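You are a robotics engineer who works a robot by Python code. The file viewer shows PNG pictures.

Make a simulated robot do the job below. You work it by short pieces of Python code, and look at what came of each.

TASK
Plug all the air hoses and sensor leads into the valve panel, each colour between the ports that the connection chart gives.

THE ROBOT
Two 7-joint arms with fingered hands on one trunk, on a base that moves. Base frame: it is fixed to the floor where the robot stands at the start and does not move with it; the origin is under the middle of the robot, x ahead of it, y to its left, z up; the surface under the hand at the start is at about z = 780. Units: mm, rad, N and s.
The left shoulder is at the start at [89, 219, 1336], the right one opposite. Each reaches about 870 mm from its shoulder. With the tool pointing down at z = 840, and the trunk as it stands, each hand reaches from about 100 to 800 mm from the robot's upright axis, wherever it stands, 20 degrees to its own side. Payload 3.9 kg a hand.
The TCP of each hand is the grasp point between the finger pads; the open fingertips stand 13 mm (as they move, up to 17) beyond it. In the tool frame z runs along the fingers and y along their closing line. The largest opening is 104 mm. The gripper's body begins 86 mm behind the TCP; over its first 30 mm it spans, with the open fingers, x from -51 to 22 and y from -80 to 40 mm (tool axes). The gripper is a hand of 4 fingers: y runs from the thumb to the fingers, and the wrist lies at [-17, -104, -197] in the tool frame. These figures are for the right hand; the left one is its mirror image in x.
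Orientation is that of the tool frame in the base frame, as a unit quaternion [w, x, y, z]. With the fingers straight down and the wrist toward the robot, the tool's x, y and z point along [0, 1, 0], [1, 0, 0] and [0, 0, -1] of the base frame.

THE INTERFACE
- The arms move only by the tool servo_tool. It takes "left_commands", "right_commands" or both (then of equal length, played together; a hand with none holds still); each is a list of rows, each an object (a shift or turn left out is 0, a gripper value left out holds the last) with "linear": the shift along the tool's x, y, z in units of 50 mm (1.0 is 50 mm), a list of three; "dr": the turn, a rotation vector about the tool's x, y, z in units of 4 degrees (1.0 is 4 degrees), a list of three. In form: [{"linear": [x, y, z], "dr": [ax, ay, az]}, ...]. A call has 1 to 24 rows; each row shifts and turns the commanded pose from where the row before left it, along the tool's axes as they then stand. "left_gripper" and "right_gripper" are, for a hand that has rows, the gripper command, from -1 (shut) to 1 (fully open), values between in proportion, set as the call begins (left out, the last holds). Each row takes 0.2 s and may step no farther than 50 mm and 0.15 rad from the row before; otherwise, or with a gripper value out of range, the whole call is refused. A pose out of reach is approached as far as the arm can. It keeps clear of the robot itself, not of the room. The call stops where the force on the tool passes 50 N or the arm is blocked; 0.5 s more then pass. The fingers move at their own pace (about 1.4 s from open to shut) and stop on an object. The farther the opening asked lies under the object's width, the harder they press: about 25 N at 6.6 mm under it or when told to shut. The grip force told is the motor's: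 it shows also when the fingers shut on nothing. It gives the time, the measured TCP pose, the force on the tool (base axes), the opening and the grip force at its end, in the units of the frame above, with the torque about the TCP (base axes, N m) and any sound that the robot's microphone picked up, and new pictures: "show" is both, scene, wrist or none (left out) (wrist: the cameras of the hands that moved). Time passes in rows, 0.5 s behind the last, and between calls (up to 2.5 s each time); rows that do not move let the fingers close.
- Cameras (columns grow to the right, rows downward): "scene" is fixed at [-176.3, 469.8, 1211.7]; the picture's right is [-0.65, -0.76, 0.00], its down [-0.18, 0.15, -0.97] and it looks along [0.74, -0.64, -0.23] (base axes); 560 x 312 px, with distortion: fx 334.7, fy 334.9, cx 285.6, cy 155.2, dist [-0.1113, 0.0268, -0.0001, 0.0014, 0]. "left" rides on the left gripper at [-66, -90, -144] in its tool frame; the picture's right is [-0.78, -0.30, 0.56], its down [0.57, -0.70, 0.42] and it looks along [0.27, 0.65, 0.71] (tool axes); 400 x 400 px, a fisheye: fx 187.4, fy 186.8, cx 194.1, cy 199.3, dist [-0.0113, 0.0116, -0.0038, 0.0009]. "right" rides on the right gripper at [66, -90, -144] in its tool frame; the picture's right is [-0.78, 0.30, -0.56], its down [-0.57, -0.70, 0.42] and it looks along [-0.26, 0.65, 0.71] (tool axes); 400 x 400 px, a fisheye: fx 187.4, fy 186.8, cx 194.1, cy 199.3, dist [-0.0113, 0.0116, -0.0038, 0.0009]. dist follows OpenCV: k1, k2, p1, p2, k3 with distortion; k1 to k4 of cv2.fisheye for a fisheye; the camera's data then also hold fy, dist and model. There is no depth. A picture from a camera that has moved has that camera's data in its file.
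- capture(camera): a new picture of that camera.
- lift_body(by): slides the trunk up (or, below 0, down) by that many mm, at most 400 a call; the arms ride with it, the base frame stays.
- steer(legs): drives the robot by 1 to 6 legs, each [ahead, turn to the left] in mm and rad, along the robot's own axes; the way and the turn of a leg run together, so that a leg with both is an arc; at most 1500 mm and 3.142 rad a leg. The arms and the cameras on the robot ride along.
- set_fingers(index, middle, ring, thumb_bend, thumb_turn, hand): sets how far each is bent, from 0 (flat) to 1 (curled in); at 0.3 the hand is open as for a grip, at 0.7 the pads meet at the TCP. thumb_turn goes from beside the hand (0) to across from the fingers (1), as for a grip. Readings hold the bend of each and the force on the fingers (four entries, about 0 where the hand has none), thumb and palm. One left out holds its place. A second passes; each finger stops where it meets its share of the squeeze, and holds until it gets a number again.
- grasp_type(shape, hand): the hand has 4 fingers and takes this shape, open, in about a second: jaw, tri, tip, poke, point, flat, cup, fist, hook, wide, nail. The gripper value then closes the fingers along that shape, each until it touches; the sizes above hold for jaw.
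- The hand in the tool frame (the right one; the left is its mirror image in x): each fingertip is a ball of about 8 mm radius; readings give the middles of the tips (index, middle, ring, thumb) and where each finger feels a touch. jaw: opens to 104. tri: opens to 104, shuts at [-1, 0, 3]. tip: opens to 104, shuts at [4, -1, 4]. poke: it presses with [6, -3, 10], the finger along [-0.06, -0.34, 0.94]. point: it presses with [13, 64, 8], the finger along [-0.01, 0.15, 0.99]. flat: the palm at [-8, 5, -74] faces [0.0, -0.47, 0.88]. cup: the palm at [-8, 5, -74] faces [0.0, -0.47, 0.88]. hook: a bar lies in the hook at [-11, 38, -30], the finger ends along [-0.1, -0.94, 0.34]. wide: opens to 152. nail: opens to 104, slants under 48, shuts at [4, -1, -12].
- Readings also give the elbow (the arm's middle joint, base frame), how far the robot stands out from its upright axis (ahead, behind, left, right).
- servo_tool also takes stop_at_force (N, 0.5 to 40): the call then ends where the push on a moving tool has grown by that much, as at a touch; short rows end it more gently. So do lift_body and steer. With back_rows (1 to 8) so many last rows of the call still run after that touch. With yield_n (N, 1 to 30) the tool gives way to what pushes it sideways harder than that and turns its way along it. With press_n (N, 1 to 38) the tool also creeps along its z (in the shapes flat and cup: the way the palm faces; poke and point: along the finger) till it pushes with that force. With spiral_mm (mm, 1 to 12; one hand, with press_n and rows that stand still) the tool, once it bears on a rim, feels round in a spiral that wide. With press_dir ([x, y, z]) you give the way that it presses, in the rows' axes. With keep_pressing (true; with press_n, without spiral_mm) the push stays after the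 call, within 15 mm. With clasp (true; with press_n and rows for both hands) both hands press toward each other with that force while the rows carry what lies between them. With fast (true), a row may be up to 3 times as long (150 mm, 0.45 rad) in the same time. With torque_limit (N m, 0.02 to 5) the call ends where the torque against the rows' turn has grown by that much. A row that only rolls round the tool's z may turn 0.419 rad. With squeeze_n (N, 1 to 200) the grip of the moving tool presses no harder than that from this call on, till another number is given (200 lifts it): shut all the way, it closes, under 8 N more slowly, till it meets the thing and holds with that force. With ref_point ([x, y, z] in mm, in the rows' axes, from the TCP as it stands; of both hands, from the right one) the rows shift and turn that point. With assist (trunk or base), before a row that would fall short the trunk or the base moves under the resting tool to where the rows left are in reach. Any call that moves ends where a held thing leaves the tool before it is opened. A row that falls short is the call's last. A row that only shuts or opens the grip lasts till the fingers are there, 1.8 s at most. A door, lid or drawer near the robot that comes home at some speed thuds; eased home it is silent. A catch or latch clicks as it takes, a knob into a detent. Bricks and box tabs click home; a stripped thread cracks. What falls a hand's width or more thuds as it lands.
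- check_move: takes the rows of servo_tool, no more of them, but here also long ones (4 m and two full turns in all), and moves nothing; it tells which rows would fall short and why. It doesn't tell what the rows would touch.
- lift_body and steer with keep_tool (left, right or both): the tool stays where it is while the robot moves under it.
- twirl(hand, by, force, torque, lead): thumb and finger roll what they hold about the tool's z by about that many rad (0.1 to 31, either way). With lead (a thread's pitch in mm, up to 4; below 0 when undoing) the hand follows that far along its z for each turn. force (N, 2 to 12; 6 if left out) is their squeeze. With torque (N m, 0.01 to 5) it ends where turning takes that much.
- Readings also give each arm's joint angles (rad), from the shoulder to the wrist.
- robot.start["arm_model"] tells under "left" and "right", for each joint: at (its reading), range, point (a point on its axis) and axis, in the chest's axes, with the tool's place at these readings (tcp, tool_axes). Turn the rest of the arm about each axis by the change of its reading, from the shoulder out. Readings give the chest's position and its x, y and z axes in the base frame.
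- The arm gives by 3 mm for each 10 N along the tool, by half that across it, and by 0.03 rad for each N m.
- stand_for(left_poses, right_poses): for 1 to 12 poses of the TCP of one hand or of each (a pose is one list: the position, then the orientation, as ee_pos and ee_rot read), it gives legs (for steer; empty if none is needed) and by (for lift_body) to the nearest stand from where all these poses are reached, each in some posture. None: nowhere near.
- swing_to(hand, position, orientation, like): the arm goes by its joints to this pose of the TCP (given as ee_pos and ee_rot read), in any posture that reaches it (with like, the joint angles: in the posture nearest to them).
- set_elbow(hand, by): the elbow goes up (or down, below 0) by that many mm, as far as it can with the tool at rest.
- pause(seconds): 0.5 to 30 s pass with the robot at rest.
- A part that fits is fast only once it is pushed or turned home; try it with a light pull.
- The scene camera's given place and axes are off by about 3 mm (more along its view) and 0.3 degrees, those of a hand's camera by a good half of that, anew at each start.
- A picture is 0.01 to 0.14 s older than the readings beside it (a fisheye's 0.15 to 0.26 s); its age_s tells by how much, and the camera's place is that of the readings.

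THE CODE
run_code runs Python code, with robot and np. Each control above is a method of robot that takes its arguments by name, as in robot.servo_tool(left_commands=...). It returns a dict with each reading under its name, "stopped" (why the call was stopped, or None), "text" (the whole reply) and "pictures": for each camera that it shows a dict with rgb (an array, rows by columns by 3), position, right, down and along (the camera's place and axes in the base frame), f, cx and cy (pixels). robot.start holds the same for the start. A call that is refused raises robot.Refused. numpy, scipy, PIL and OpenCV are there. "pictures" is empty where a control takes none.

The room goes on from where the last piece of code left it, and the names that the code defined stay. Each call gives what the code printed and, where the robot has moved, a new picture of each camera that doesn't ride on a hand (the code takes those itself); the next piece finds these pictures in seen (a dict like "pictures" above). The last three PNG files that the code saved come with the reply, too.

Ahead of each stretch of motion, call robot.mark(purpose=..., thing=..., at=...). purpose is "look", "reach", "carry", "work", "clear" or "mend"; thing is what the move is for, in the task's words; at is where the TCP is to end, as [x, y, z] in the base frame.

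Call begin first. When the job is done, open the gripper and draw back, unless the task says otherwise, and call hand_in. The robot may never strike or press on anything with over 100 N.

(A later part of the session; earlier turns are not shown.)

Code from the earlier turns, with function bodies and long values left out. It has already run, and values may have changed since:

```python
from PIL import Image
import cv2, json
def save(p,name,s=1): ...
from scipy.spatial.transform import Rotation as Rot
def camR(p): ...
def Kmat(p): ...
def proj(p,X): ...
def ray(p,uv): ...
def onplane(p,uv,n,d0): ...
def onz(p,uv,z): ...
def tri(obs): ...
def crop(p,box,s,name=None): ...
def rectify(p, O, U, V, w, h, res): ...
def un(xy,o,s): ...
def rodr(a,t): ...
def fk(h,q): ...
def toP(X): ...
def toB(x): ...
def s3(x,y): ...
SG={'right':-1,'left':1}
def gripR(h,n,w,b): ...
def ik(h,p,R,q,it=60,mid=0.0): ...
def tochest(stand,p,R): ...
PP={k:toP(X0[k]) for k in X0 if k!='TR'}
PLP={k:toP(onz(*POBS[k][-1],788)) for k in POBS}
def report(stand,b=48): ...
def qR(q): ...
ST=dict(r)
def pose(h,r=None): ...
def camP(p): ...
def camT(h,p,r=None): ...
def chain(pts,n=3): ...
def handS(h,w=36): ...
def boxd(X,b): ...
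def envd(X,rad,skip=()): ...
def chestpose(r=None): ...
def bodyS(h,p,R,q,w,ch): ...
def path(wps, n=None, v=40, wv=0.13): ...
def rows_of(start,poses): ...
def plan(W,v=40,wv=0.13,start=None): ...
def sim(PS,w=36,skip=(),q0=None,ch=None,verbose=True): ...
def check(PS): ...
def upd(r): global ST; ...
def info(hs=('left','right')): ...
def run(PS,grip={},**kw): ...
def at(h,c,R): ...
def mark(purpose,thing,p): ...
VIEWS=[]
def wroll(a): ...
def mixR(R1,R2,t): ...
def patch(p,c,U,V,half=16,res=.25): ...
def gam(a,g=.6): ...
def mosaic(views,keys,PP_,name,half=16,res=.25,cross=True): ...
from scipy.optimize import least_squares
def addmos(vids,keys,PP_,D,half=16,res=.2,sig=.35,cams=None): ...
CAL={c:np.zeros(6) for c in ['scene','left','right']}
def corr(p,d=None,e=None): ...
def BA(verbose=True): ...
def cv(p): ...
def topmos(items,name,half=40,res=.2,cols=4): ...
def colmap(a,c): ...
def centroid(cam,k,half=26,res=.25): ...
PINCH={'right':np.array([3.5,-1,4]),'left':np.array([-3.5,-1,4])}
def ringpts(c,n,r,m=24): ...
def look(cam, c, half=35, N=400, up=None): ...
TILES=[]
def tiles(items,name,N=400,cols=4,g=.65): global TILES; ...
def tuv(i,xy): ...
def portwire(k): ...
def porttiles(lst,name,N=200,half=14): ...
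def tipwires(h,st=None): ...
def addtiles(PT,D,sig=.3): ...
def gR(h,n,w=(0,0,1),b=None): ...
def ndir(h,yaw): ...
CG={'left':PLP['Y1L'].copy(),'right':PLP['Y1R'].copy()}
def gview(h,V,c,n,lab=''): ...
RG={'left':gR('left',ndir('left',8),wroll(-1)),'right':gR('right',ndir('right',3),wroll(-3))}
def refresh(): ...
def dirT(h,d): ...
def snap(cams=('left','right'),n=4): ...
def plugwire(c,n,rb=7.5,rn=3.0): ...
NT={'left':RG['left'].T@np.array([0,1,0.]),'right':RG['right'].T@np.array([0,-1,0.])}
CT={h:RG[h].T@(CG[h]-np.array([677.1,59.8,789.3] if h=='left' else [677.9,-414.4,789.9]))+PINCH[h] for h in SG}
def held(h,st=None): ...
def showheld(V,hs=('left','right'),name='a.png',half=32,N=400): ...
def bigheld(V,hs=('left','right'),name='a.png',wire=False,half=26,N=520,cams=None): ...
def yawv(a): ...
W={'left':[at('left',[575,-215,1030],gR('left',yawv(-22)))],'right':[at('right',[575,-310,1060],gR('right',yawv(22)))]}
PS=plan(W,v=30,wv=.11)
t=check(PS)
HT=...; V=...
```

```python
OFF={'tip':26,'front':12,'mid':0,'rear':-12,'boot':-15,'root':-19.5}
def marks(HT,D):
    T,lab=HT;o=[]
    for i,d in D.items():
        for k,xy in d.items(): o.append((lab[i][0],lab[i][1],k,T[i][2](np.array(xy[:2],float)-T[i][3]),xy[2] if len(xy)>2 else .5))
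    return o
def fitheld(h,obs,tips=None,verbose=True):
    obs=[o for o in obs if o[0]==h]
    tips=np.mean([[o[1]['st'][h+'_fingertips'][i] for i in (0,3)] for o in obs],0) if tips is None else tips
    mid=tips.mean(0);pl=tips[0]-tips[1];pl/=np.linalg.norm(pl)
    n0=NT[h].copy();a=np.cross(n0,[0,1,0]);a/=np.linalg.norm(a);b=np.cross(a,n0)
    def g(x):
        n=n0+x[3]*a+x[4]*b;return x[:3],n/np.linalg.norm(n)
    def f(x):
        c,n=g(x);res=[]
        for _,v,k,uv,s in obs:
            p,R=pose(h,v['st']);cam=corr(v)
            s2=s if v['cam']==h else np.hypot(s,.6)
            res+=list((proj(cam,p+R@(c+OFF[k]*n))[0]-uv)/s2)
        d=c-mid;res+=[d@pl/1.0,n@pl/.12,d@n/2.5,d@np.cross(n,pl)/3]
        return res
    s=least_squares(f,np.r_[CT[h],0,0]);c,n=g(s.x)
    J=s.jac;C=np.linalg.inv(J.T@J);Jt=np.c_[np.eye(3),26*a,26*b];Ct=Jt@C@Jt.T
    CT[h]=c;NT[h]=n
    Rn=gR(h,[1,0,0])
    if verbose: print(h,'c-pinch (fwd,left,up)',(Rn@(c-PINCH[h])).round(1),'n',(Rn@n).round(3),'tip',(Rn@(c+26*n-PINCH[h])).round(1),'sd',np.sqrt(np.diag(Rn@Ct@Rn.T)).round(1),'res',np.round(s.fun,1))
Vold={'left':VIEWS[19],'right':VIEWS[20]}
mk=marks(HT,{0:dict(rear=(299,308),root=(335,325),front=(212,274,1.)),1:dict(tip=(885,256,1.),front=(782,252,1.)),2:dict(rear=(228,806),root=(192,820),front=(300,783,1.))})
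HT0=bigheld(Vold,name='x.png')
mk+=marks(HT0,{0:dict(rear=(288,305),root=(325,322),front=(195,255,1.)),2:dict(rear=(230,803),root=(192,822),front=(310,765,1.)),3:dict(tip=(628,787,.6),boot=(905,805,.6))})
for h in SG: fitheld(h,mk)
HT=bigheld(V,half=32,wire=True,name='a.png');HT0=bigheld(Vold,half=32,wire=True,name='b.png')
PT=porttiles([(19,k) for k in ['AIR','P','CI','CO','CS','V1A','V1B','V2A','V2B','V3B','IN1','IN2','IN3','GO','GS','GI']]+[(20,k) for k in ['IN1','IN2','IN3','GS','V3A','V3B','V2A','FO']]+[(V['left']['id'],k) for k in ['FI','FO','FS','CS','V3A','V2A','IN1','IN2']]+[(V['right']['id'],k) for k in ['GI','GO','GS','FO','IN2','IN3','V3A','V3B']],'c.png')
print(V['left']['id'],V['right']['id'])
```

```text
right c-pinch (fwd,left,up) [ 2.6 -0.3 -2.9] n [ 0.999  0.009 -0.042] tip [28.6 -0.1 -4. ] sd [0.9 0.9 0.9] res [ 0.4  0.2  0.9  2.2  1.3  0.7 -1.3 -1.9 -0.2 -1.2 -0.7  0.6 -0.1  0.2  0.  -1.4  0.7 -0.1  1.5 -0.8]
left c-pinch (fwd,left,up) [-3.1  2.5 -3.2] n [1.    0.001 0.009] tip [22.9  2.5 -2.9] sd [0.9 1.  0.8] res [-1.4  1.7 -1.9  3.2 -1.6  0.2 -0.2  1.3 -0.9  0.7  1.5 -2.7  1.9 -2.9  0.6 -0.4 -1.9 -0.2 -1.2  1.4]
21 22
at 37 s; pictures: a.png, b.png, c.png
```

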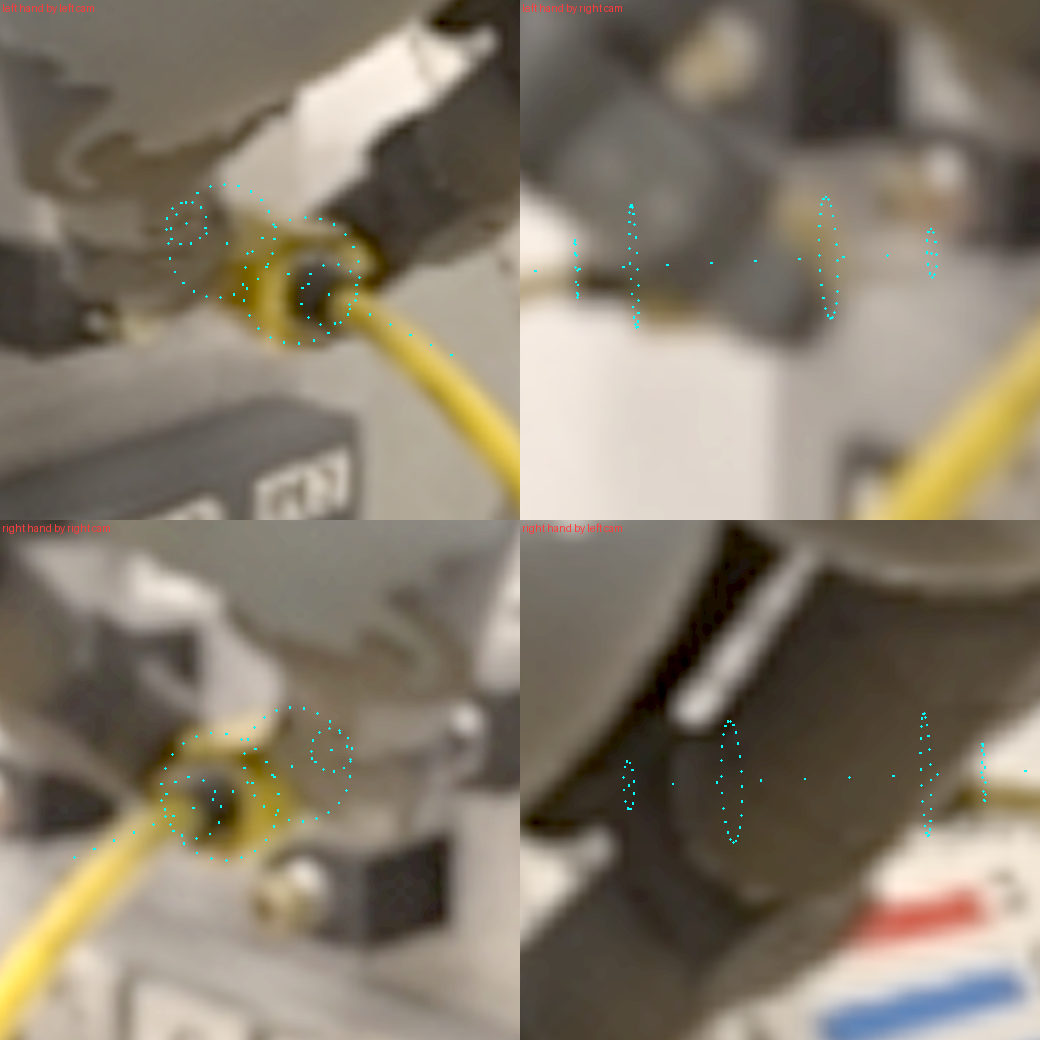

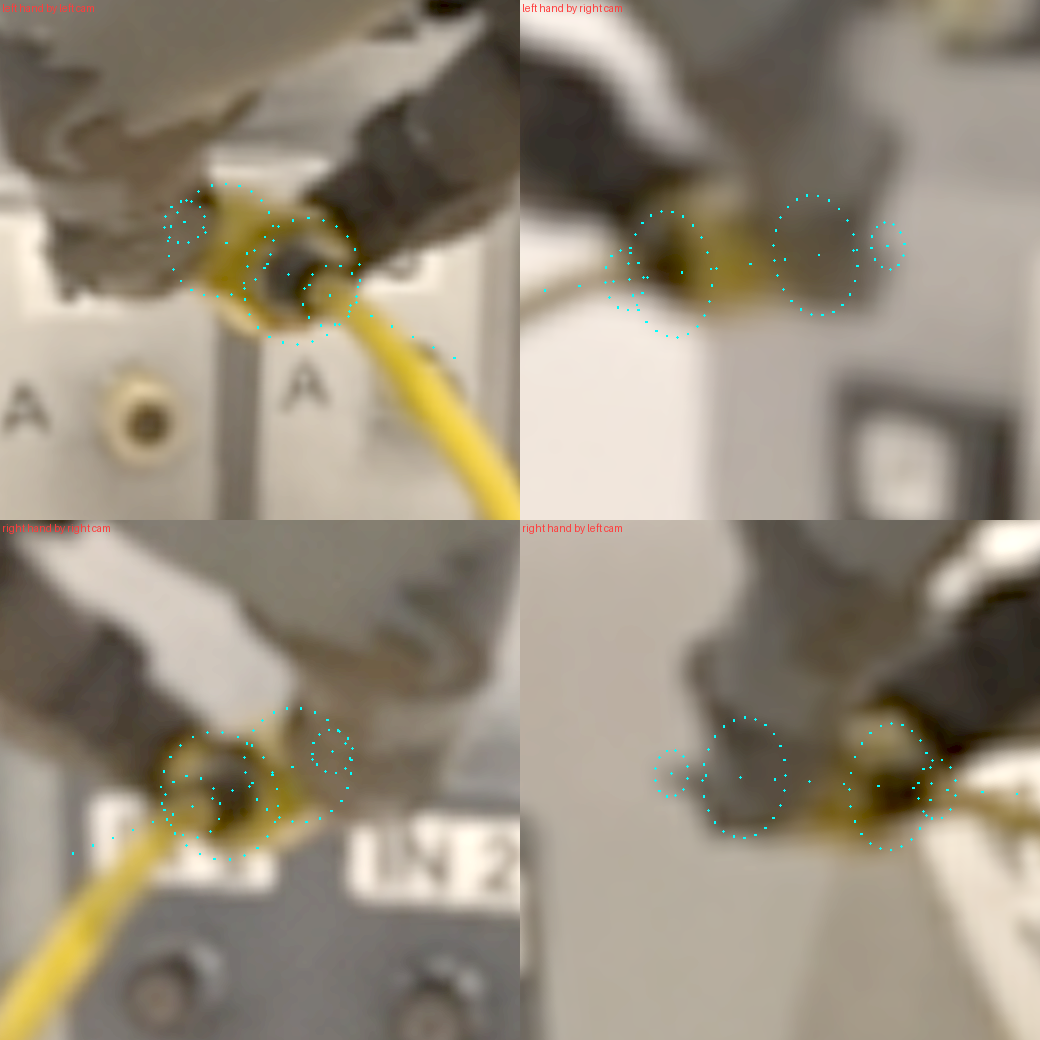

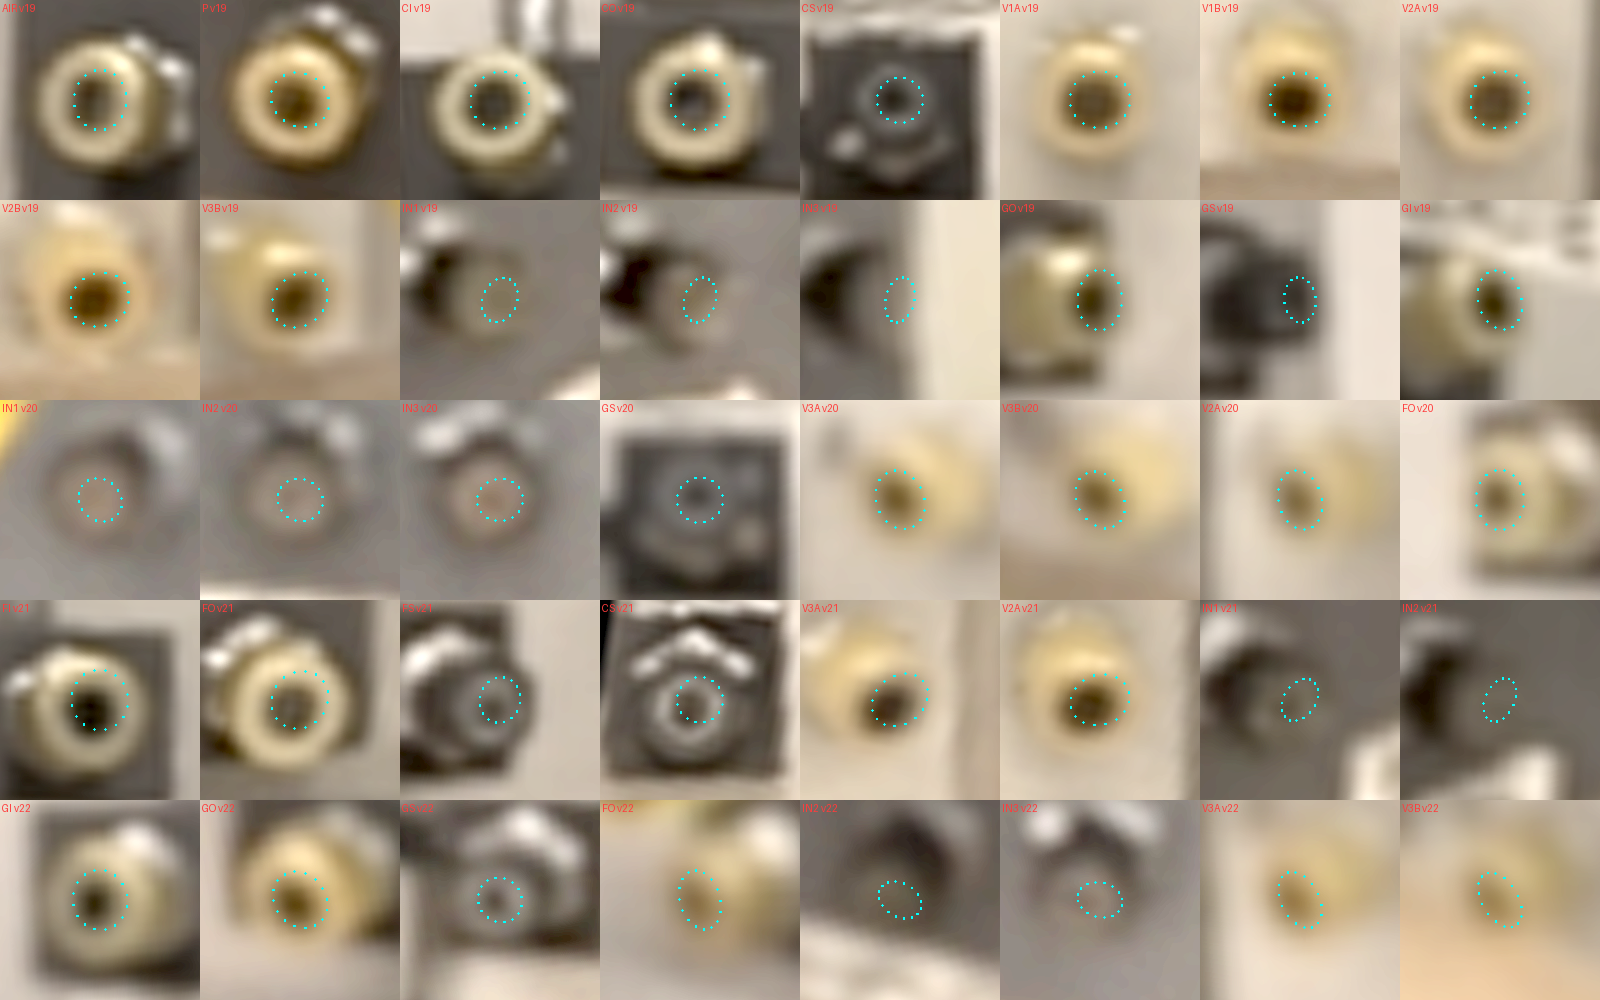

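```python
addtiles(PT,{(19,'AIR'):(95,104),(19,'P'):(296,104),(19,'CI'):(494,106),(19,'CO'):(693,104),(19,'CS'):(895,101),(19,'V1A'):(1096,104),(19,'V1B'):(1295,102),(19,'V2A'):(1495,103),(19,'V2B'):(96,301),(19,'V3B'):(295,301),(19,'GO'):(1092,302),(19,'GI'):(1493,303),(19,'GS'):(1294,300,.5),
(20,'IN1'):(97,497,.5),(20,'IN2'):(297,498,.5),(20,'IN3'):(497,499,.5),(20,'GS'):(698,497),(20,'V3A'):(898,499),(20,'V3B'):(1097,498),(20,'V2A'):(1298,501),(20,'FO'):(1497,498),
(21,'FI'):(91,711),(21,'FO'):(292,708),(21,'FS'):(493,708),(21,'CS'):(691,708),(21,'V3A'):(890,707),(21,'V2A'):(1090,706),
(22,'GI'):(95,904),(22,'GO'):(295,904),(22,'GS'):(496,902),(22,'FO'):(696,903,.5),(22,'V3A'):(1297,903,.5)})
G=BA(False);print(G.round(2),{n:CAL[n].round(2) for n in CAL});print({k:PP[k].round(1).tolist() for k in PP})
from scipy.optimize import nnls, minimize
def rays(p,U,V_):
    d=p['dist'];x=(U-p['cx'])/p['f'];y=(V_-p['cy'])/p['fy'];td=np.hypot(x,y);th=td.copy()
    for i in range(8): th=td/(1+d[0]*th**2+d[1]*th**4+d[2]*th**6+d[3]*th**8)
    s=np.sin(th)/np.maximum(td,1e-9)
    return np.stack([x*s,y*s,np.cos(th)],-1).reshape(-1,3)@camR(p)
def hitpoly(o,D,Ns,ds):
    den=D@Ns.T;t=(ds-Ns@o)/np.where(np.abs(den)<1e-9,1e-9,den)
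    tin=np.where(den<0,t,-1e9);tout=np.where(den>0,t,1e9).min(1);f=tin.argmax(1);ti=tin.max(1)
    return np.where(ti<tout,ti,np.inf),f
def hitseg(o,D,a,b,ra,rb=None):
    # approximate capsule / cone by spheres
    rb=ra if rb is None else rb;v=b-a;w=a-o
    Dv=D@v;Dw=D@w;s=np.clip((Dv*Dw-w@v)/np.maximum(v@v-Dv**2,1e-6),0,1)
    r=ra+(rb-ra)*s;tc=Dw+s*Dv;d2=w@w+2*s*(w@v)+s*s*(v@v)-tc**2
    return np.where(d2<r*r,tc-np.sqrt(np.maximum(r*r-d2,0)),np.inf)
def prism(c,n,a,b,r,l0,l1,m,roll=0,r1=None):
    t=roll+np.arange(m)*2*np.pi/m;Ns=np.outer(np.cos(t),a)+np.outer(np.sin(t),b)
    if r1 is None: ds=Ns@c+r
    else:
        k=(r1-r)/(l1-l0);Ns=Ns-k*n;ds=Ns@c+r-k*l0
    return np.vstack([Ns,n,-n]),np.r_[ds,n@c+l1,-(n@c+l0)]
def chroma(a,c,cam):
    a=a.astype(float);R_,G_,B_=a[...,0],a[...,1],a[...,2]
    return {'Y':G_-1.1*B_,'G':G_-.93*R_,'B':B_-.85*R_,'R':R_-1.1*G_}[c]
DIM={'Y':dict(af=7.,L=12.,rb=4.2,rb2=3.,lb=7.5,rc=2.3,rn=3.,ln=14.),'A':dict(af=7.,L=12.,rb=4.2,rb2=3.4,lb=7.5,rc=3.,rn=4.,ln=14.)}
PSF={'left':.65,'right':1.1}
class Win:
    def __init__(s,cam,c,col,half=20,ss=3):
        s.cam=cam;D=np.linalg.norm(c-cam['position']);hp=int(half/D*187)+2;u,v=proj(cam,c)[0].round().astype(int);s.ss=ss;s.u0,s.v0,s.n=u-hp,v-hp,2*hp+1
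        g=(np.arange(s.n*ss)+.5)/ss-.5;U,V_=np.meshgrid(g+s.u0,g+s.v0);s.D=rays(cam,U,V_);s.o=cam['position']
        s.rgb=cam['rgb'][s.v0:s.v0+s.n,s.u0:s.u0+s.n];s.y=chroma(s.rgb,col,cam).ravel();s.w=np.ones(s.n**2);s.occ=np.full(len(s.D),np.inf);s.psf=PSF[cam['cam']]
        yy,xx=np.mgrid[:s.n,:s.n]/s.n-.5;s.bg=[np.ones(s.n**2),xx.ravel(),yy.ravel()];s.w[(xx**2+yy**2).ravel()>.25]=0
    def down(s,m): 
        m=cv2.resize(m.reshape(s.n*s.ss,-1).astype(np.float32),(s.n,s.n),interpolation=cv2.INTER_AREA);return cv2.GaussianBlur(m,(0,0),s.psf).ravel()
    def model(s,c,n,roll,cd,dm):
        a=np.cross([0,0,1.],n);a/=np.linalg.norm(a);b=np.cross(n,a);L=dm['L']
        t0,f=hitpoly(s.o,s.D,*prism(c,n,a,b,dm['af'],-L,L,6,roll))
        t1,_=hitpoly(s.o,s.D,*prism(c,n,a,b,dm['rb2'],-L-dm['lb'],-L,12,0,dm['rb']))
        root=c-(L+dm['lb'])*n;dv=-n+cd[0]*a+cd[1]*b;dv/=np.linalg.norm(dv);k=root-n*3
        t2=np.minimum(hitseg(s.o,s.D,root+dm['rc']*n*.5,k,dm['rc']),hitseg(s.o,s.D,k,k+45*dv,dm['rc']))
        t3=hitseg(s.o,s.D,c+L*n,c+(L+dm['ln']-dm['rn']*.7)*n,dm['rn'])
        T=np.stack([t0,t1,t2,t3,s.occ]);w=T.argmin(0);w[np.isinf(T.min(0))]=-1
        cols=[];ax=np.where(w==0,(np.where(w==0,t0,0)*(s.D@n)+(s.o-c)@n)/L,0)
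        for i in range(8):
            m=(w==0)&(f==i)
            if m.sum()>3: cols.append(s.down(m))
        nb=len(cols);body=np.sum(cols,0) if nb else np.zeros(s.n**2)
        cols.append(s.down(w==2));A=np.array(cols).T
        Bm=np.array(s.bg+[s.down(ax),s.down(w==1),s.down(w==3)]).T
        A2=np.c_[A,Bm];W=s.w[:,None]
        Rg=np.zeros((nb+3,A2.shape[1]));Rg[:nb,:nb]=(np.eye(nb)-1/max(nb,1))*1.5;Rg[nb,-3]=2;Rg[nb+1,-2]=1.5;Rg[nb+2,-1]=1.5
        co=np.linalg.lstsq(np.vstack([A2*W,Rg]),np.r_[s.y*s.w,np.zeros(nb+3)],rcond=None)[0]
        s.fit=A2@co;s.lab=np.where(w==0,10+f,w).reshape(s.n*s.ss,-1);s.co=co
        s.amp=max(np.percentile(s.y[s.w>0],95)-np.median(s.y[s.w>0]),10)
        return (s.fit-s.y)*s.w/s.amp,np.sum((Rg@co)**2)/s.amp**2
    def pic(s,N=400):
        a=s.rgb.astype(float);a=gam(np.clip(a*235/max(np.percentile(a,99.5),60),0,255),.6)
        im=cv2.resize(a,(N,N),interpolation=cv2.INTER_CUBIC);im2=im.copy()
        l=cv2.resize(s.lab.astype(np.int16),(N,N),interpolation=cv2.INTER_NEAREST);e=(np.diff(l,axis=0,prepend=l[:1])!=0)|(np.diff(l,axis=1,prepend=l[:,:1])!=0)
        im2[e]=(0,255,255)
        def g(y): return np.repeat(cv2.resize(np.clip(y.reshape(s.n,-1)/s.amp*170+30,0,255).astype(np.uint8),(N//2,N//2),interpolation=cv2.INTER_CUBIC)[...,None],3,2)
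        return np.hstack([im,im2,np.vstack([g(s.y),g(s.fit*(s.w>0))])])
def cost(win,*a):
    r_,reg=win.model(*a);return np.sum(np.sqrt(1+(r_/.12)**2)-1)*2*.12**2/.1**2/3+reg/.1**2/3
def fittable(k,vids,freedim=False,yaw0=0):
    h='left' if k[-1]=='L' else 'right';dm=dict(DIM['Y' if k[0]=='Y' else 'A'])
    wins=[Win(cv(v),PLP[k],k[0],half=24) for v in vids];ks=['af','L','rb','rb2','lb','rc'] if freedim else []
    def f(x):
        d=dict(dm);d.update({n:x[7+i] for i,n in enumerate(ks)})
        return sum(cost(w,PLP[k]+x[:3],ndir(h,yaw0+x[3]*3),np.radians(30+x[4]*8),x[5:7]*.08,d) for w in wins)+x[2]**2+x[4]**2*.3
    x0=np.r_[np.zeros(7),[dm[n] for n in ks]]
    s=minimize(f,x0,method='Nelder-Mead',options=dict(initial_simplex=np.vstack([x0,x0+np.diag([1]*7+[.5]*len(ks))]),maxfev=900 if freedim else 400,adaptive=True))
    f(s.x);print(k,s.x.round(2),round(s.fun,1),round(f(x0),1));f(s.x);return s.x,wins
import time;t0=time.time()
x,wins=fittable('Y2R',[10,12,20],True)
x2,wins2=fittable('B1L',[19,7],True)
print(time.time()-t0,[ (p['id'],p['cam']) for p in VIEWS[9:]])
Image.fromarray(np.vstack([w.pic(260) for w in wins+wins2])).save('a.png')
```

```text
[713.13  -0.03 788.43 713.33] {'scene': array([-2.66,  1.  , -5.88,  0.09, -0.22,  0.04]), 'left': array([-0.25,  0.27, -1.4 ,  0.04,  0.12,  0.17]), 'right': array([ 0.11,  0.82,  0.08, -0.14, -0.01, -0.09])}
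{'AIR': [713.0, 79.2, 994.6], 'CI': [713.1, -26.2, 1077.7], 'CO': [713.2, -26.1, 977.6], 'CS': [713.3, -74.3, 1027.3], 'FI': [713.1, -171.2, 1077.7], 'FO': [713.0, -171.3, 977.6], 'FS': [713.4, -219.4, 1027.3], 'GI': [713.3, -316.9, 1077.7], 'GO': [713.1, -316.9, 977.6], 'GS': [713.4, -365.0, 1027.3], 'P': [713.1, 1.3, 854.2], 'V1A': [713.1, -68.3, 891.4], 'V1B': [713.2, -68.3, 845.1], 'V2A': [713.0, -128.4, 891.4], 'V2B': [713.1, -128.5, 845.1], 'V3A': [713.1, -188.5, 891.4], 'V3B': [713.2, -188.5, 845.1], 'IN1': [713.4, -282.0, 874.2], 'IN2': [713.4, -338.5, 874.1], 'IN3': [713.4, -395.0, 874.1]}
Y2R [ 0.02 -0.8  -0.45 -0.17 -1.35  0.75 -1.16  6.29 11.66  4.92  4.43  7.42  1.98] 4460.1 4918.4
B1L [ 0.23  1.94  0.02  1.21 -2.12 -0.2  -0.57  7.12 11.98  4.65  4.34  7.34  1.56] 289.6 709.5
101.51858639717102 [(9, 'left'), (10, 'right'), (11, 'left'), (12, 'right'), (13, 'left'), (14, 'right'), (15, 'left'), (16, 'right'), (17, 'left'), (18, 'right'), (19, 'left'), (20, 'right'), (21, 'left'), (22, 'right')]
at 37 s; pictures: a.png
```

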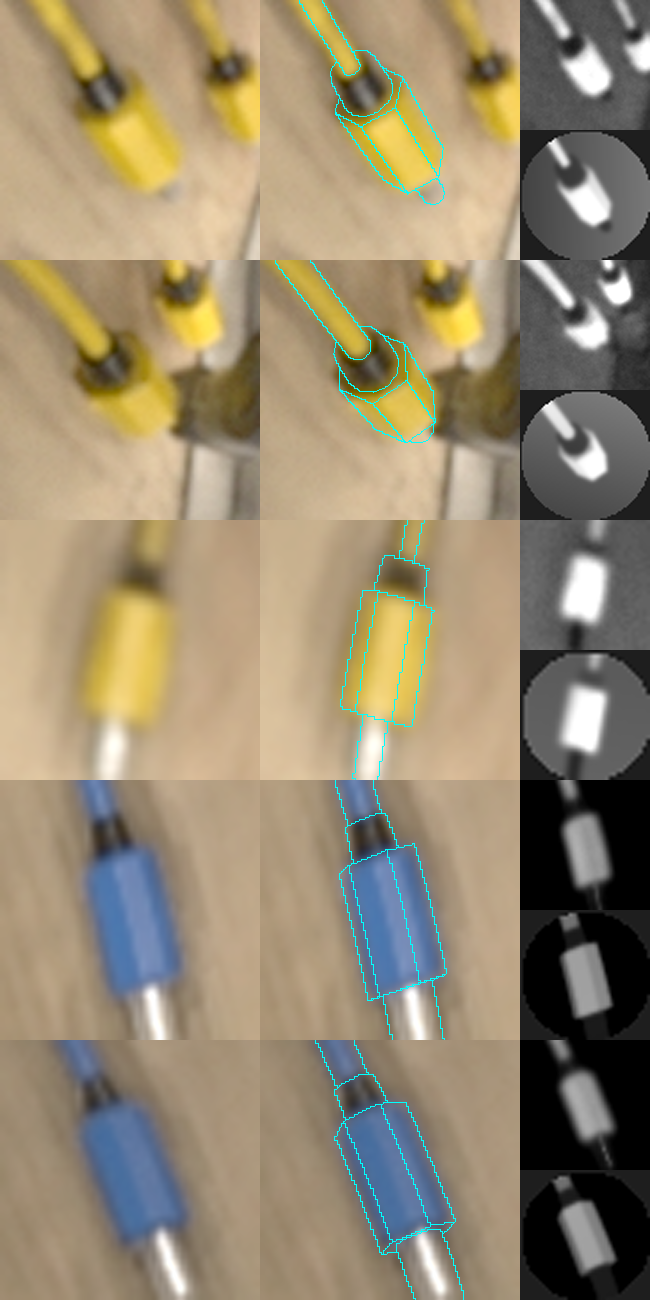

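```python
DIM={'Y':dict(af=6.8,L=11.8,rb=4.5,rb2=4.,lb=7.5,rc=2.1,rn=3.,ln=14.),'A':dict(af=6.9,L=11.8,rb=4.5,rb2=4.,lb=7.5,rc=2.9,rn=4.,ln=14.)}
def gn(f,x,steps,it=14):
    x=np.array(x,float);steps=np.array(steps,float);r0=f(x);lam=.1
    for i in range(it):
        J=np.array([(f(x+np.eye(len(x))[j]*steps[j])-f(x-np.eye(len(x))[j]*steps[j]))/2 for j in range(len(x))]).T
        H=J.T@J;g=J.T@r0;ok=False
        for k in range(6):
            d=-np.linalg.solve(H+lam*np.eye(len(x)),g);d*=min(1,5/np.abs(d).max());r1=f(x+d*steps)
            if r1@r1<r0@r0: ok=True;break
            lam=lam*5+.1
        if not ok: break
        x=x+d*steps;imp=r0@r0-r1@r1;r0=r1;lam/=3
        if imp<.03: break
    return x,r0@r0,np.linalg.inv(H+1e-6*np.eye(len(x)))*np.outer(steps,steps)
def robust(r_): return np.sign(r_)*np.sqrt((np.sqrt(1+(r_/.12)**2)-1)*2*.12**2/.1**2/6)
NOM={h:gR(h,[1,0,0]) for h in SG}
ROLL={h:0. for h in SG}
def tipsT(h,st): return np.array([st[h+'_fingertips'][i] for i in (0,3)],float)
def autoheld(h,view,col,update=True,starts=(0,30),tips=None):
    cam=corr(view);st=view['st'];p,R=view['tool']
    Q=NOM[h]  # tool -> (fwd,left,up)
    cq=dict(cam);cq['position']=Q@((cam['position']-p)@R-PINCH[h])
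    for k in ['right','down','along']: cq[k]=Q@(cam[k]@R)
    T=((tipsT(h,st) if tips is None else tips)-PINCH[h])@Q.T;mid=T.mean(0);pl=T[0]-T[1];pl/=np.linalg.norm(pl)
    c0=Q@(CT[h]-PINCH[h]);n0=Q@NT[h];dm=DIM['Y' if col=='Y' else 'A']
    w=Win(cq,mid+[-4,0,-3],col,half=19)
    back=Q@np.array([0,-.25,-1.]);back/=np.linalg.norm(back);th=T[1]+np.array([0,SG[h]*1.,0])
    w.occ=hitseg(w.o,w.D,th-2*back,th+25*back,7.)
    mk=w.down(np.isfinite(hitseg(w.o,w.D,th-3*back,th+25*back,8.3,10)));w.w*=np.clip(1-2*mk,0,1)
    def g(x): n=np.array([1,x[3],x[4]]);return x[:3],n/np.linalg.norm(n)
    def f(x):
        c,n=g(x);r_,reg=w.model(c,n,x[5],x[6:8],dm);d=c-mid
        return np.r_[robust(r_),np.sqrt(reg/.06),d@pl/.9,n@pl/.12,d@n/3,(d[2]+1.5)/3,n[2]/.3,x[6]/.5,(x[7]+.2)/.5]
    best=None
    for ro in starts:
        s=gn(f,np.r_[c0,n0[1]/n0[0],n0[2]/n0[0],np.radians(ro),0,-.2],[.5,.3,.3,.02,.02,.08,.04,.04])
        if best is None or s[1]<best[1]: best=s
    x,e,C=best;f(x);c,n=g(x);Jt=np.c_[np.eye(3),[0,26,0],[0,0,26]];sd=np.sqrt(np.diag(Jt@C[:5,:5]@Jt.T))
    print(h,'v%d'%view['id'],'c',c.round(1),'yaw %.1f pitch %.1f roll %.0f'%(np.degrees(np.arctan(x[3])),np.degrees(np.arctan(x[4])),np.degrees(x[5])),'tip',(c+26*n).round(1),'sd',sd.round(1),'cost %.0f'%e,'mid',mid.round(1),'pl-yaw %.1f'%np.degrees(np.arctan(-pl[0]/pl[1])))
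    if update: CT[h]=Q.T@c+PINCH[h];NT[h]=Q.T@n
    return w
t0=time.time()
ws=[autoheld(h,VIEWS[v],'Y',update=v>20) for h,v in [('left',19),('left',21),('right',20),('right',22)]]
print(time.time()-t0)
Image.fromarray(np.vstack([np.hstack([w.pic(300) for w in ws[:2]]),np.hstack([w.pic(300) for w in ws[2:]])])).save('a.png')
```

```text
left v19 c [-3.6  3.1 -2.5] yaw 1.6 pitch 1.7 roll 34 tip [22.3  3.8 -1.7] sd [0.7 0.9 0.7] cost 215 mid [0.2 1.4 0.5] pl-yaw -0.9
left v21 c [-3.1 -0.1 -4.8] yaw 1.6 pitch 0.2 roll 29 tip [22.9  0.7 -4.7] sd [0.8 0.7 0.6] cost 200 mid [-0.5 -0.6  0.9] pl-yaw -1.0
right v20 c [-0.9 -1.5 -2.5] yaw 0.1 pitch 0.1 roll 24 tip [25.1 -1.5 -2.5] sd [1.1 1.1 0.9] cost 157 mid [-0.7 -0.9 -0.3] pl-yaw 2.8
right v22 c [-1.6 -1.2 -2.7] yaw -0.6 pitch -3.2 roll -26 tip [24.3 -1.5 -4.1] sd [1.1 1.  0.7] cost 170 mid [-1.5 -1.  -0.7] pl-yaw -0.5
14.519051551818848
at 37 s; pictures: a.png
```

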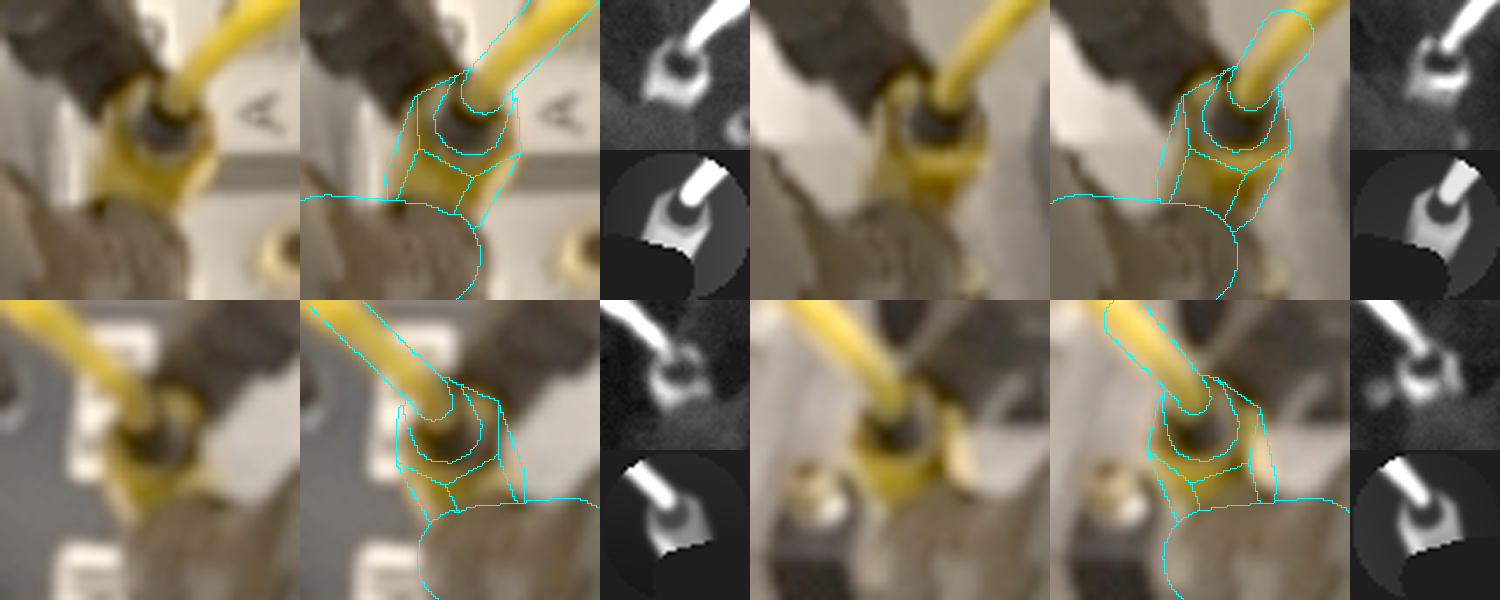

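```python
def align(a,b):
    v=np.cross(a,b);s=np.linalg.norm(v);return np.eye(3) if s<1e-9 else rodr(v/s,np.arctan2(s,a@b))
def insR(h,phi=0,n=(1,0,0)):
    n=np.asarray(n,float)/np.linalg.norm(n)
    R=gR(h,n,[0,SG[h]*np.sin(np.radians(phi)),np.cos(np.radians(phi))]);return align(R@NT[h],n)@R
def tipat(h,tip,R): return (np.asarray(tip,float)-R@(CT[h]+26*NT[h]),R)
def tippos(h,st=None): c,n=held(h,st);return c+26*n
CMD={h:pose(h) for h in SG}
def run(PS,grip={},gain=.35,quiet=False,**kw):
    n=len(next(iter(PS.values())));rows={h:rows_of(CMD[h],PS[h]) for h in PS}
    nc=int(np.ceil(n/24));cuts=np.linspace(0,n,nc+1).round().astype(int)
    for a,b in zip(cuts[:-1],cuts[1:]):
        k={h+'_commands':rows[h][a:b] for h in PS};k.update({h+'_gripper':g for h,g in grip.items()});k.update(kw)
        r=upd(robot.servo_tool(**k))
        if r['stopped']: break
    for h in PS:
        p,R=pose(h);dp=p-PS[h][-1][0];dr=Rot.from_matrix(R@PS[h][-1][1].T).as_rotvec()
        if not quiet: print(h,'end err',dp.round(1),np.degrees(dr).round(2))
        g=1 if (r['stopped'] or 'press_n' in kw or np.linalg.norm(dp)>6) else gain
        CMD[h]=(PS[h][-1][0]+g*dp,Rot.from_rotvec(g*dr).as_matrix()@PS[h][-1][1])
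    return r
def upd(r):
    global ST
    ST=dict(ST);ST.update({k:v for k,v in r.items() if k!='pictures'})
    for line in r['text'].split('\n'):
        if not any(line.startswith(k) for k in ['left_','right_','time','trunk','robot x','stands','chest','left joints','right joints']): print('>>',line)
    return r
def plan(W,v=40,wv=0.13,start=None):
    st={h:(start[h] if start else CMD[h]) for h in W}
    n=max(len(path([st[h]]+W[h],None,v,wv)) for h in W)
    return {h:path([st[h]]+W[h],n,v,wv) for h in W}
def check(PS):
    kw={h+'_commands':rows_of(CMD[h],PS[h][:24]) for h in PS}
    if len(next(iter(PS.values())))>24: kw={h+'_commands':rows_of(CMD[h],PS[h][1::2]) for h in PS}
    t=robot.check_move(**kw)['text'].split('\n');t='; '.join(x for x in t if 'fingertips' not in x);print('check:',t);return t
W={'left':[tipat('left',[650,-280,950],insR('left',0,yawv(-8))),tipat('left',PP['IN2']+[-22,0,12],insR('left'))],
   'right':[tipat('right',PP['GS']+[-60,-45,35],insR('right'))]}
PS=plan(W,v=30,wv=.11);q=sim(PS,16);t=check(PS)
if 'short' not in t:
    mark('carry','yellow sensor lead to IN 2',PS['left'][-1][0])
    r=run(PS);info()
    V=snap(n=5)
    w=autoheld('left',V['left'],'Y');Image.fromarray(w.pic(400)).save('a.png')
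    print('tip',tippos('left')-PP['IN2'])
    PT=porttiles([(V['left']['id'],k) for k in ['IN1','IN2','IN3','V3A','V3B','FO']]+[(V['right']['id'],k) for k in ['GS','GO','IN3']],'b.png')
    its=[(cv(V[c]),(tippos('left')+PP['IN2'])/2,45,plugwire(*held('left'))+portwire('IN2'),c) for c in SG];tiles(its,'c.png',N=500)
```

```text
left n 8 ikerr 0 margin (np.float64(0.34), 0, 4) q [ 0.87  0.47 -1.35  1.51 -0.14 -0.47  0.35] [('IN2', (37.6, 7, 0)), ('GO', (47.9, 6, 36)), ('IN3', (48.0, 7, 0)), ('IN1', (48.8, 7, 10))]
right n 8 ikerr 0 margin (np.float64(0.09), 0, 4) q [ 0.36  1.62 -0.68  2.29  0.45 -0.17  0.04] [('GS', (83.7, 7, 0)), ('Gsens', (92.6, 7, 0)), ('GI', (97.9, 6, 0)), ('Gcyl', (103.1, 7, 0))]
arm-arm (45, 0)
check: every row is in reach
left end err [-0.9  1.4 -1.9] [ 0.04  0.37 -0.13]
right end err [ 1.2  0.4 -0.2] [ 0.1  -0.1   0.03]
left pinch [ 667.6 -337.1  889. ] F [ 0.6 -0.2 -0.6] w 7.3 gf 11.3 tips [-7.5, 10.4, 4.4] [3.3, -12.2, 1.8] ff [22.0, 0.0, 0.1, 0.1, 22.0, 0.1] q [ 0.87  0.48 -1.37  1.52 -0.15 -0.46  0.39]
right pinch [ 630.  -408.3 1064.9] F [-0.5 -0.4 -0.2] w 5.6 gf 11.5 tips [8.4, 10.0, 3.6] [0.5, -13.2, 2.9] ff [11.8, 0.0, 0.1, 0.0, 11.4, 0.0] q [ 0.36  1.6  -0.68  2.29  0.45 -0.18  0.03]
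left v23 c [-6.2  1.2 -3.2] yaw 1.5 pitch 0.3 roll 28 tip [19.8  1.8 -3.1] sd [0.6 0.6 0.5] cost 214 mid [0.7 0.3 1.7] pl-yaw -4.0
tip [-26.04592763   2.65746085  11.64598355]
at 40 s; pictures: scene, a.png, b.png, c.png
```

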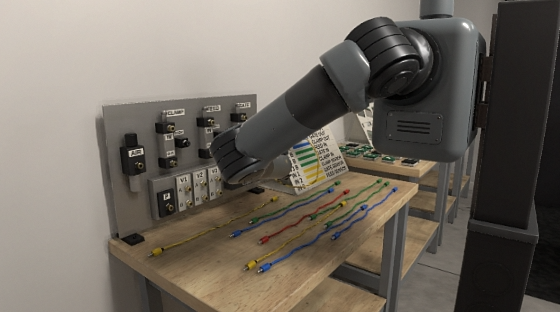

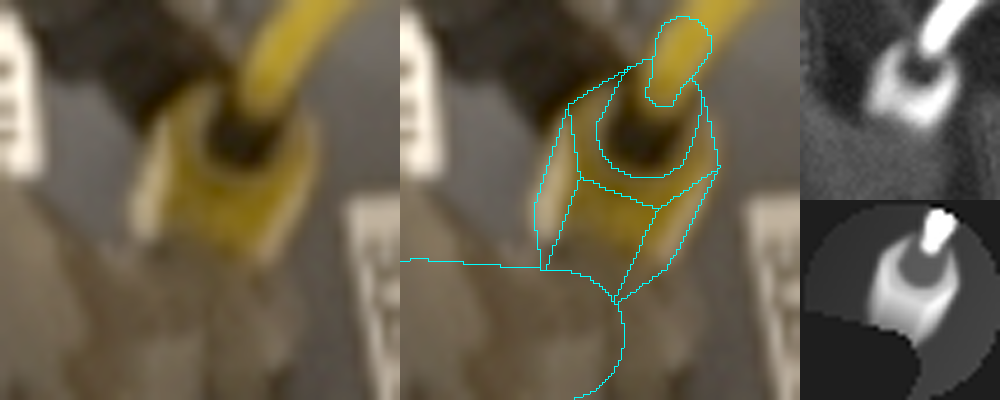

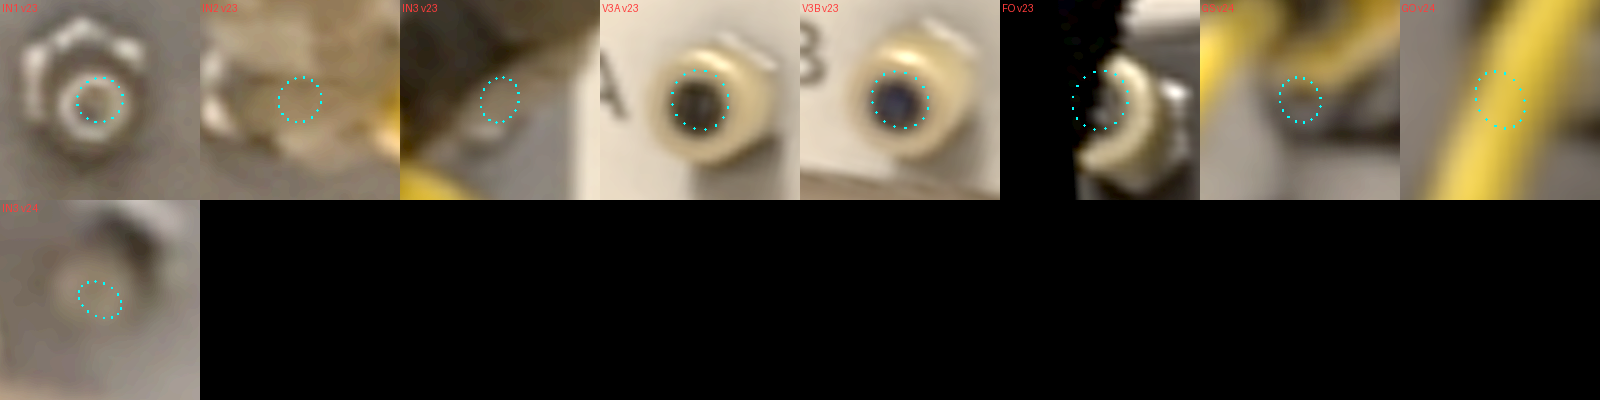

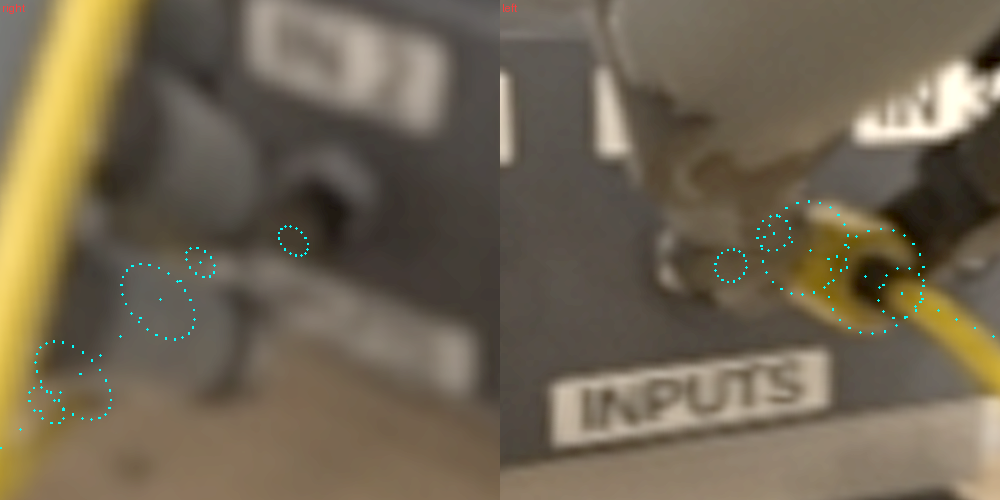

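```python
ims=[]
for i in range(4):
    r=upd(robot.pause(seconds=0.5));print(ST['time'],[ (ST[h+'_grip_width'],ST[h+'_grip_force'],ST[h+'_finger forces'][0],ST[h+'_fingertips'][0],ST[h+'_fingertips'][3],ST[h+'_bend']) for h in SG])
    p=robot.capture(camera='left')['pictures']['left'];ims.append(np.array(crop(p,(180,205,230,270),7)))
Image.fromarray(gam(np.hstack(ims))).save('a.png')
print(r['text'])
```

```text
41.0 [(7.0, 11.1, 11.7, [8.4, 10.0, 3.6], [-1.1, -13.2, 3.4], [0.67, 1.0, 1.0, 0.67, 1.0]), (9.2, 11.3, 10.5, [-8.4, 11.5, 3.7], [-0.7, -12.8, 2.9], [0.67, 1.0, 1.0, 0.66, 1.0])]
41.5 [(7.0, 11.4, 11.6, [8.4, 10.0, 3.6], [-1.1, -13.2, 3.4], [0.67, 1.0, 1.0, 0.67, 1.0]), (9.3, 10.9, 10.4, [-8.4, 11.5, 3.7], [0.0, -13.1, 2.2], [0.67, 1.0, 1.0, 0.65, 1.0])]
42.1 [(7.0, 11.2, 11.7, [8.4, 10.0, 3.6], [-1.1, -13.2, 3.4], [0.67, 1.0, 1.0, 0.67, 1.0]), (9.3, 11.1, 10.4, [-8.4, 11.5, 3.7], [0.0, -13.1, 2.2], [0.67, 1.0, 1.0, 0.65, 1.0])]
42.6 [(7.0, 11.0, 11.7, [8.4, 10.0, 3.6], [-1.1, -13.2, 3.4], [0.67, 1.0, 1.0, 0.67, 1.0]), (9.5, 11.7, 10.3, [-8.4, 11.5, 3.7], [0.7, -13.2, 2.2], [0.67, 1.0, 1.0, 0.65, 1.0])]
time: 42.6
left_ee_pos: [725.0, -184.9, 894.7]
left_ee_rot: [0.018, 0.894, 0.193, 0.404]
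left_force: [0.8, -0.2, 0.0]
left_mean force: [-0.19, 0.16, -0.21]
left_ft_torque: [-0.01, 0.01, 0.01]
left_grip_width: 9.5
left_grip_force: 11.7
left_shape: tip
left_bend: [0.67, 1.0, 1.0, 0.65, 1.0]
left_finger forces: [10.3, 0.0, 0.1, 0.0, 10.3, 0.0]
left_fingertips: [[-8.4, 11.5, 3.7], [10.5, -2.7, -57.4], [29.8, -4.3, -64.0], [0.7, -13.2, 2.2]]
left_touch: [[-5.9, 7.3, 4.7], -, -, [-1.8, -7.8, 3.3]]
left_joint angles: [0.874, 0.476, -1.367, 1.515, -0.154, -0.463, 0.387]
left_elbow: [327.2, 148.3, 1077.5]
right_ee_pos: [703.2, -262.2, 1070.3]
right_ee_rot: [0.419, 0.003, 0.901, 0.109]
right_force: [-0.2, -0.7, -0.6]
right_mean force: [-0.11, -0.33, 0.09]
right_ft_torque: [0.03, -0.01, 0.03]
right_grip_width: 7.0
right_grip_force: 11.0
right_shape: tip
right_bend: [0.67, 1.0, 1.0, 0.67, 1.0]
right_finger forces: [11.7, 0.0, 0.1, 0.0, 11.3, 0.0]
right_fingertips: [[8.4, 10.0, 3.6], [-10.7, -1.8, -57.9], [-30.3, -4.2, -65.8], [-1.1, -13.2, 3.4]]
right_touch: [[6.4, 6.1, 3.7], -, -, [1.9, -7.4, 4.1]]
right_joint angles: [0.356, 1.602, -0.679, 2.29, 0.447, -0.178, 0.03]
right_elbow: [360.2, -673.4, 1239.2]
trunk travel left (down, up): [-685.0, 255.0]
robot x, y, heading: [97.8, -216.1, 0.258]
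stands out: [626.0, 235.0, 360.0, 579.0]
chest position: [102.2, -215.9, 1233.7]
chest axes: [[0.9675, 0.253, -0.0002], [-0.253, 0.9675, 0.0001], [0.0002, -0.0001, 1.0]]
at 43 s; pictures: scene, a.png
```

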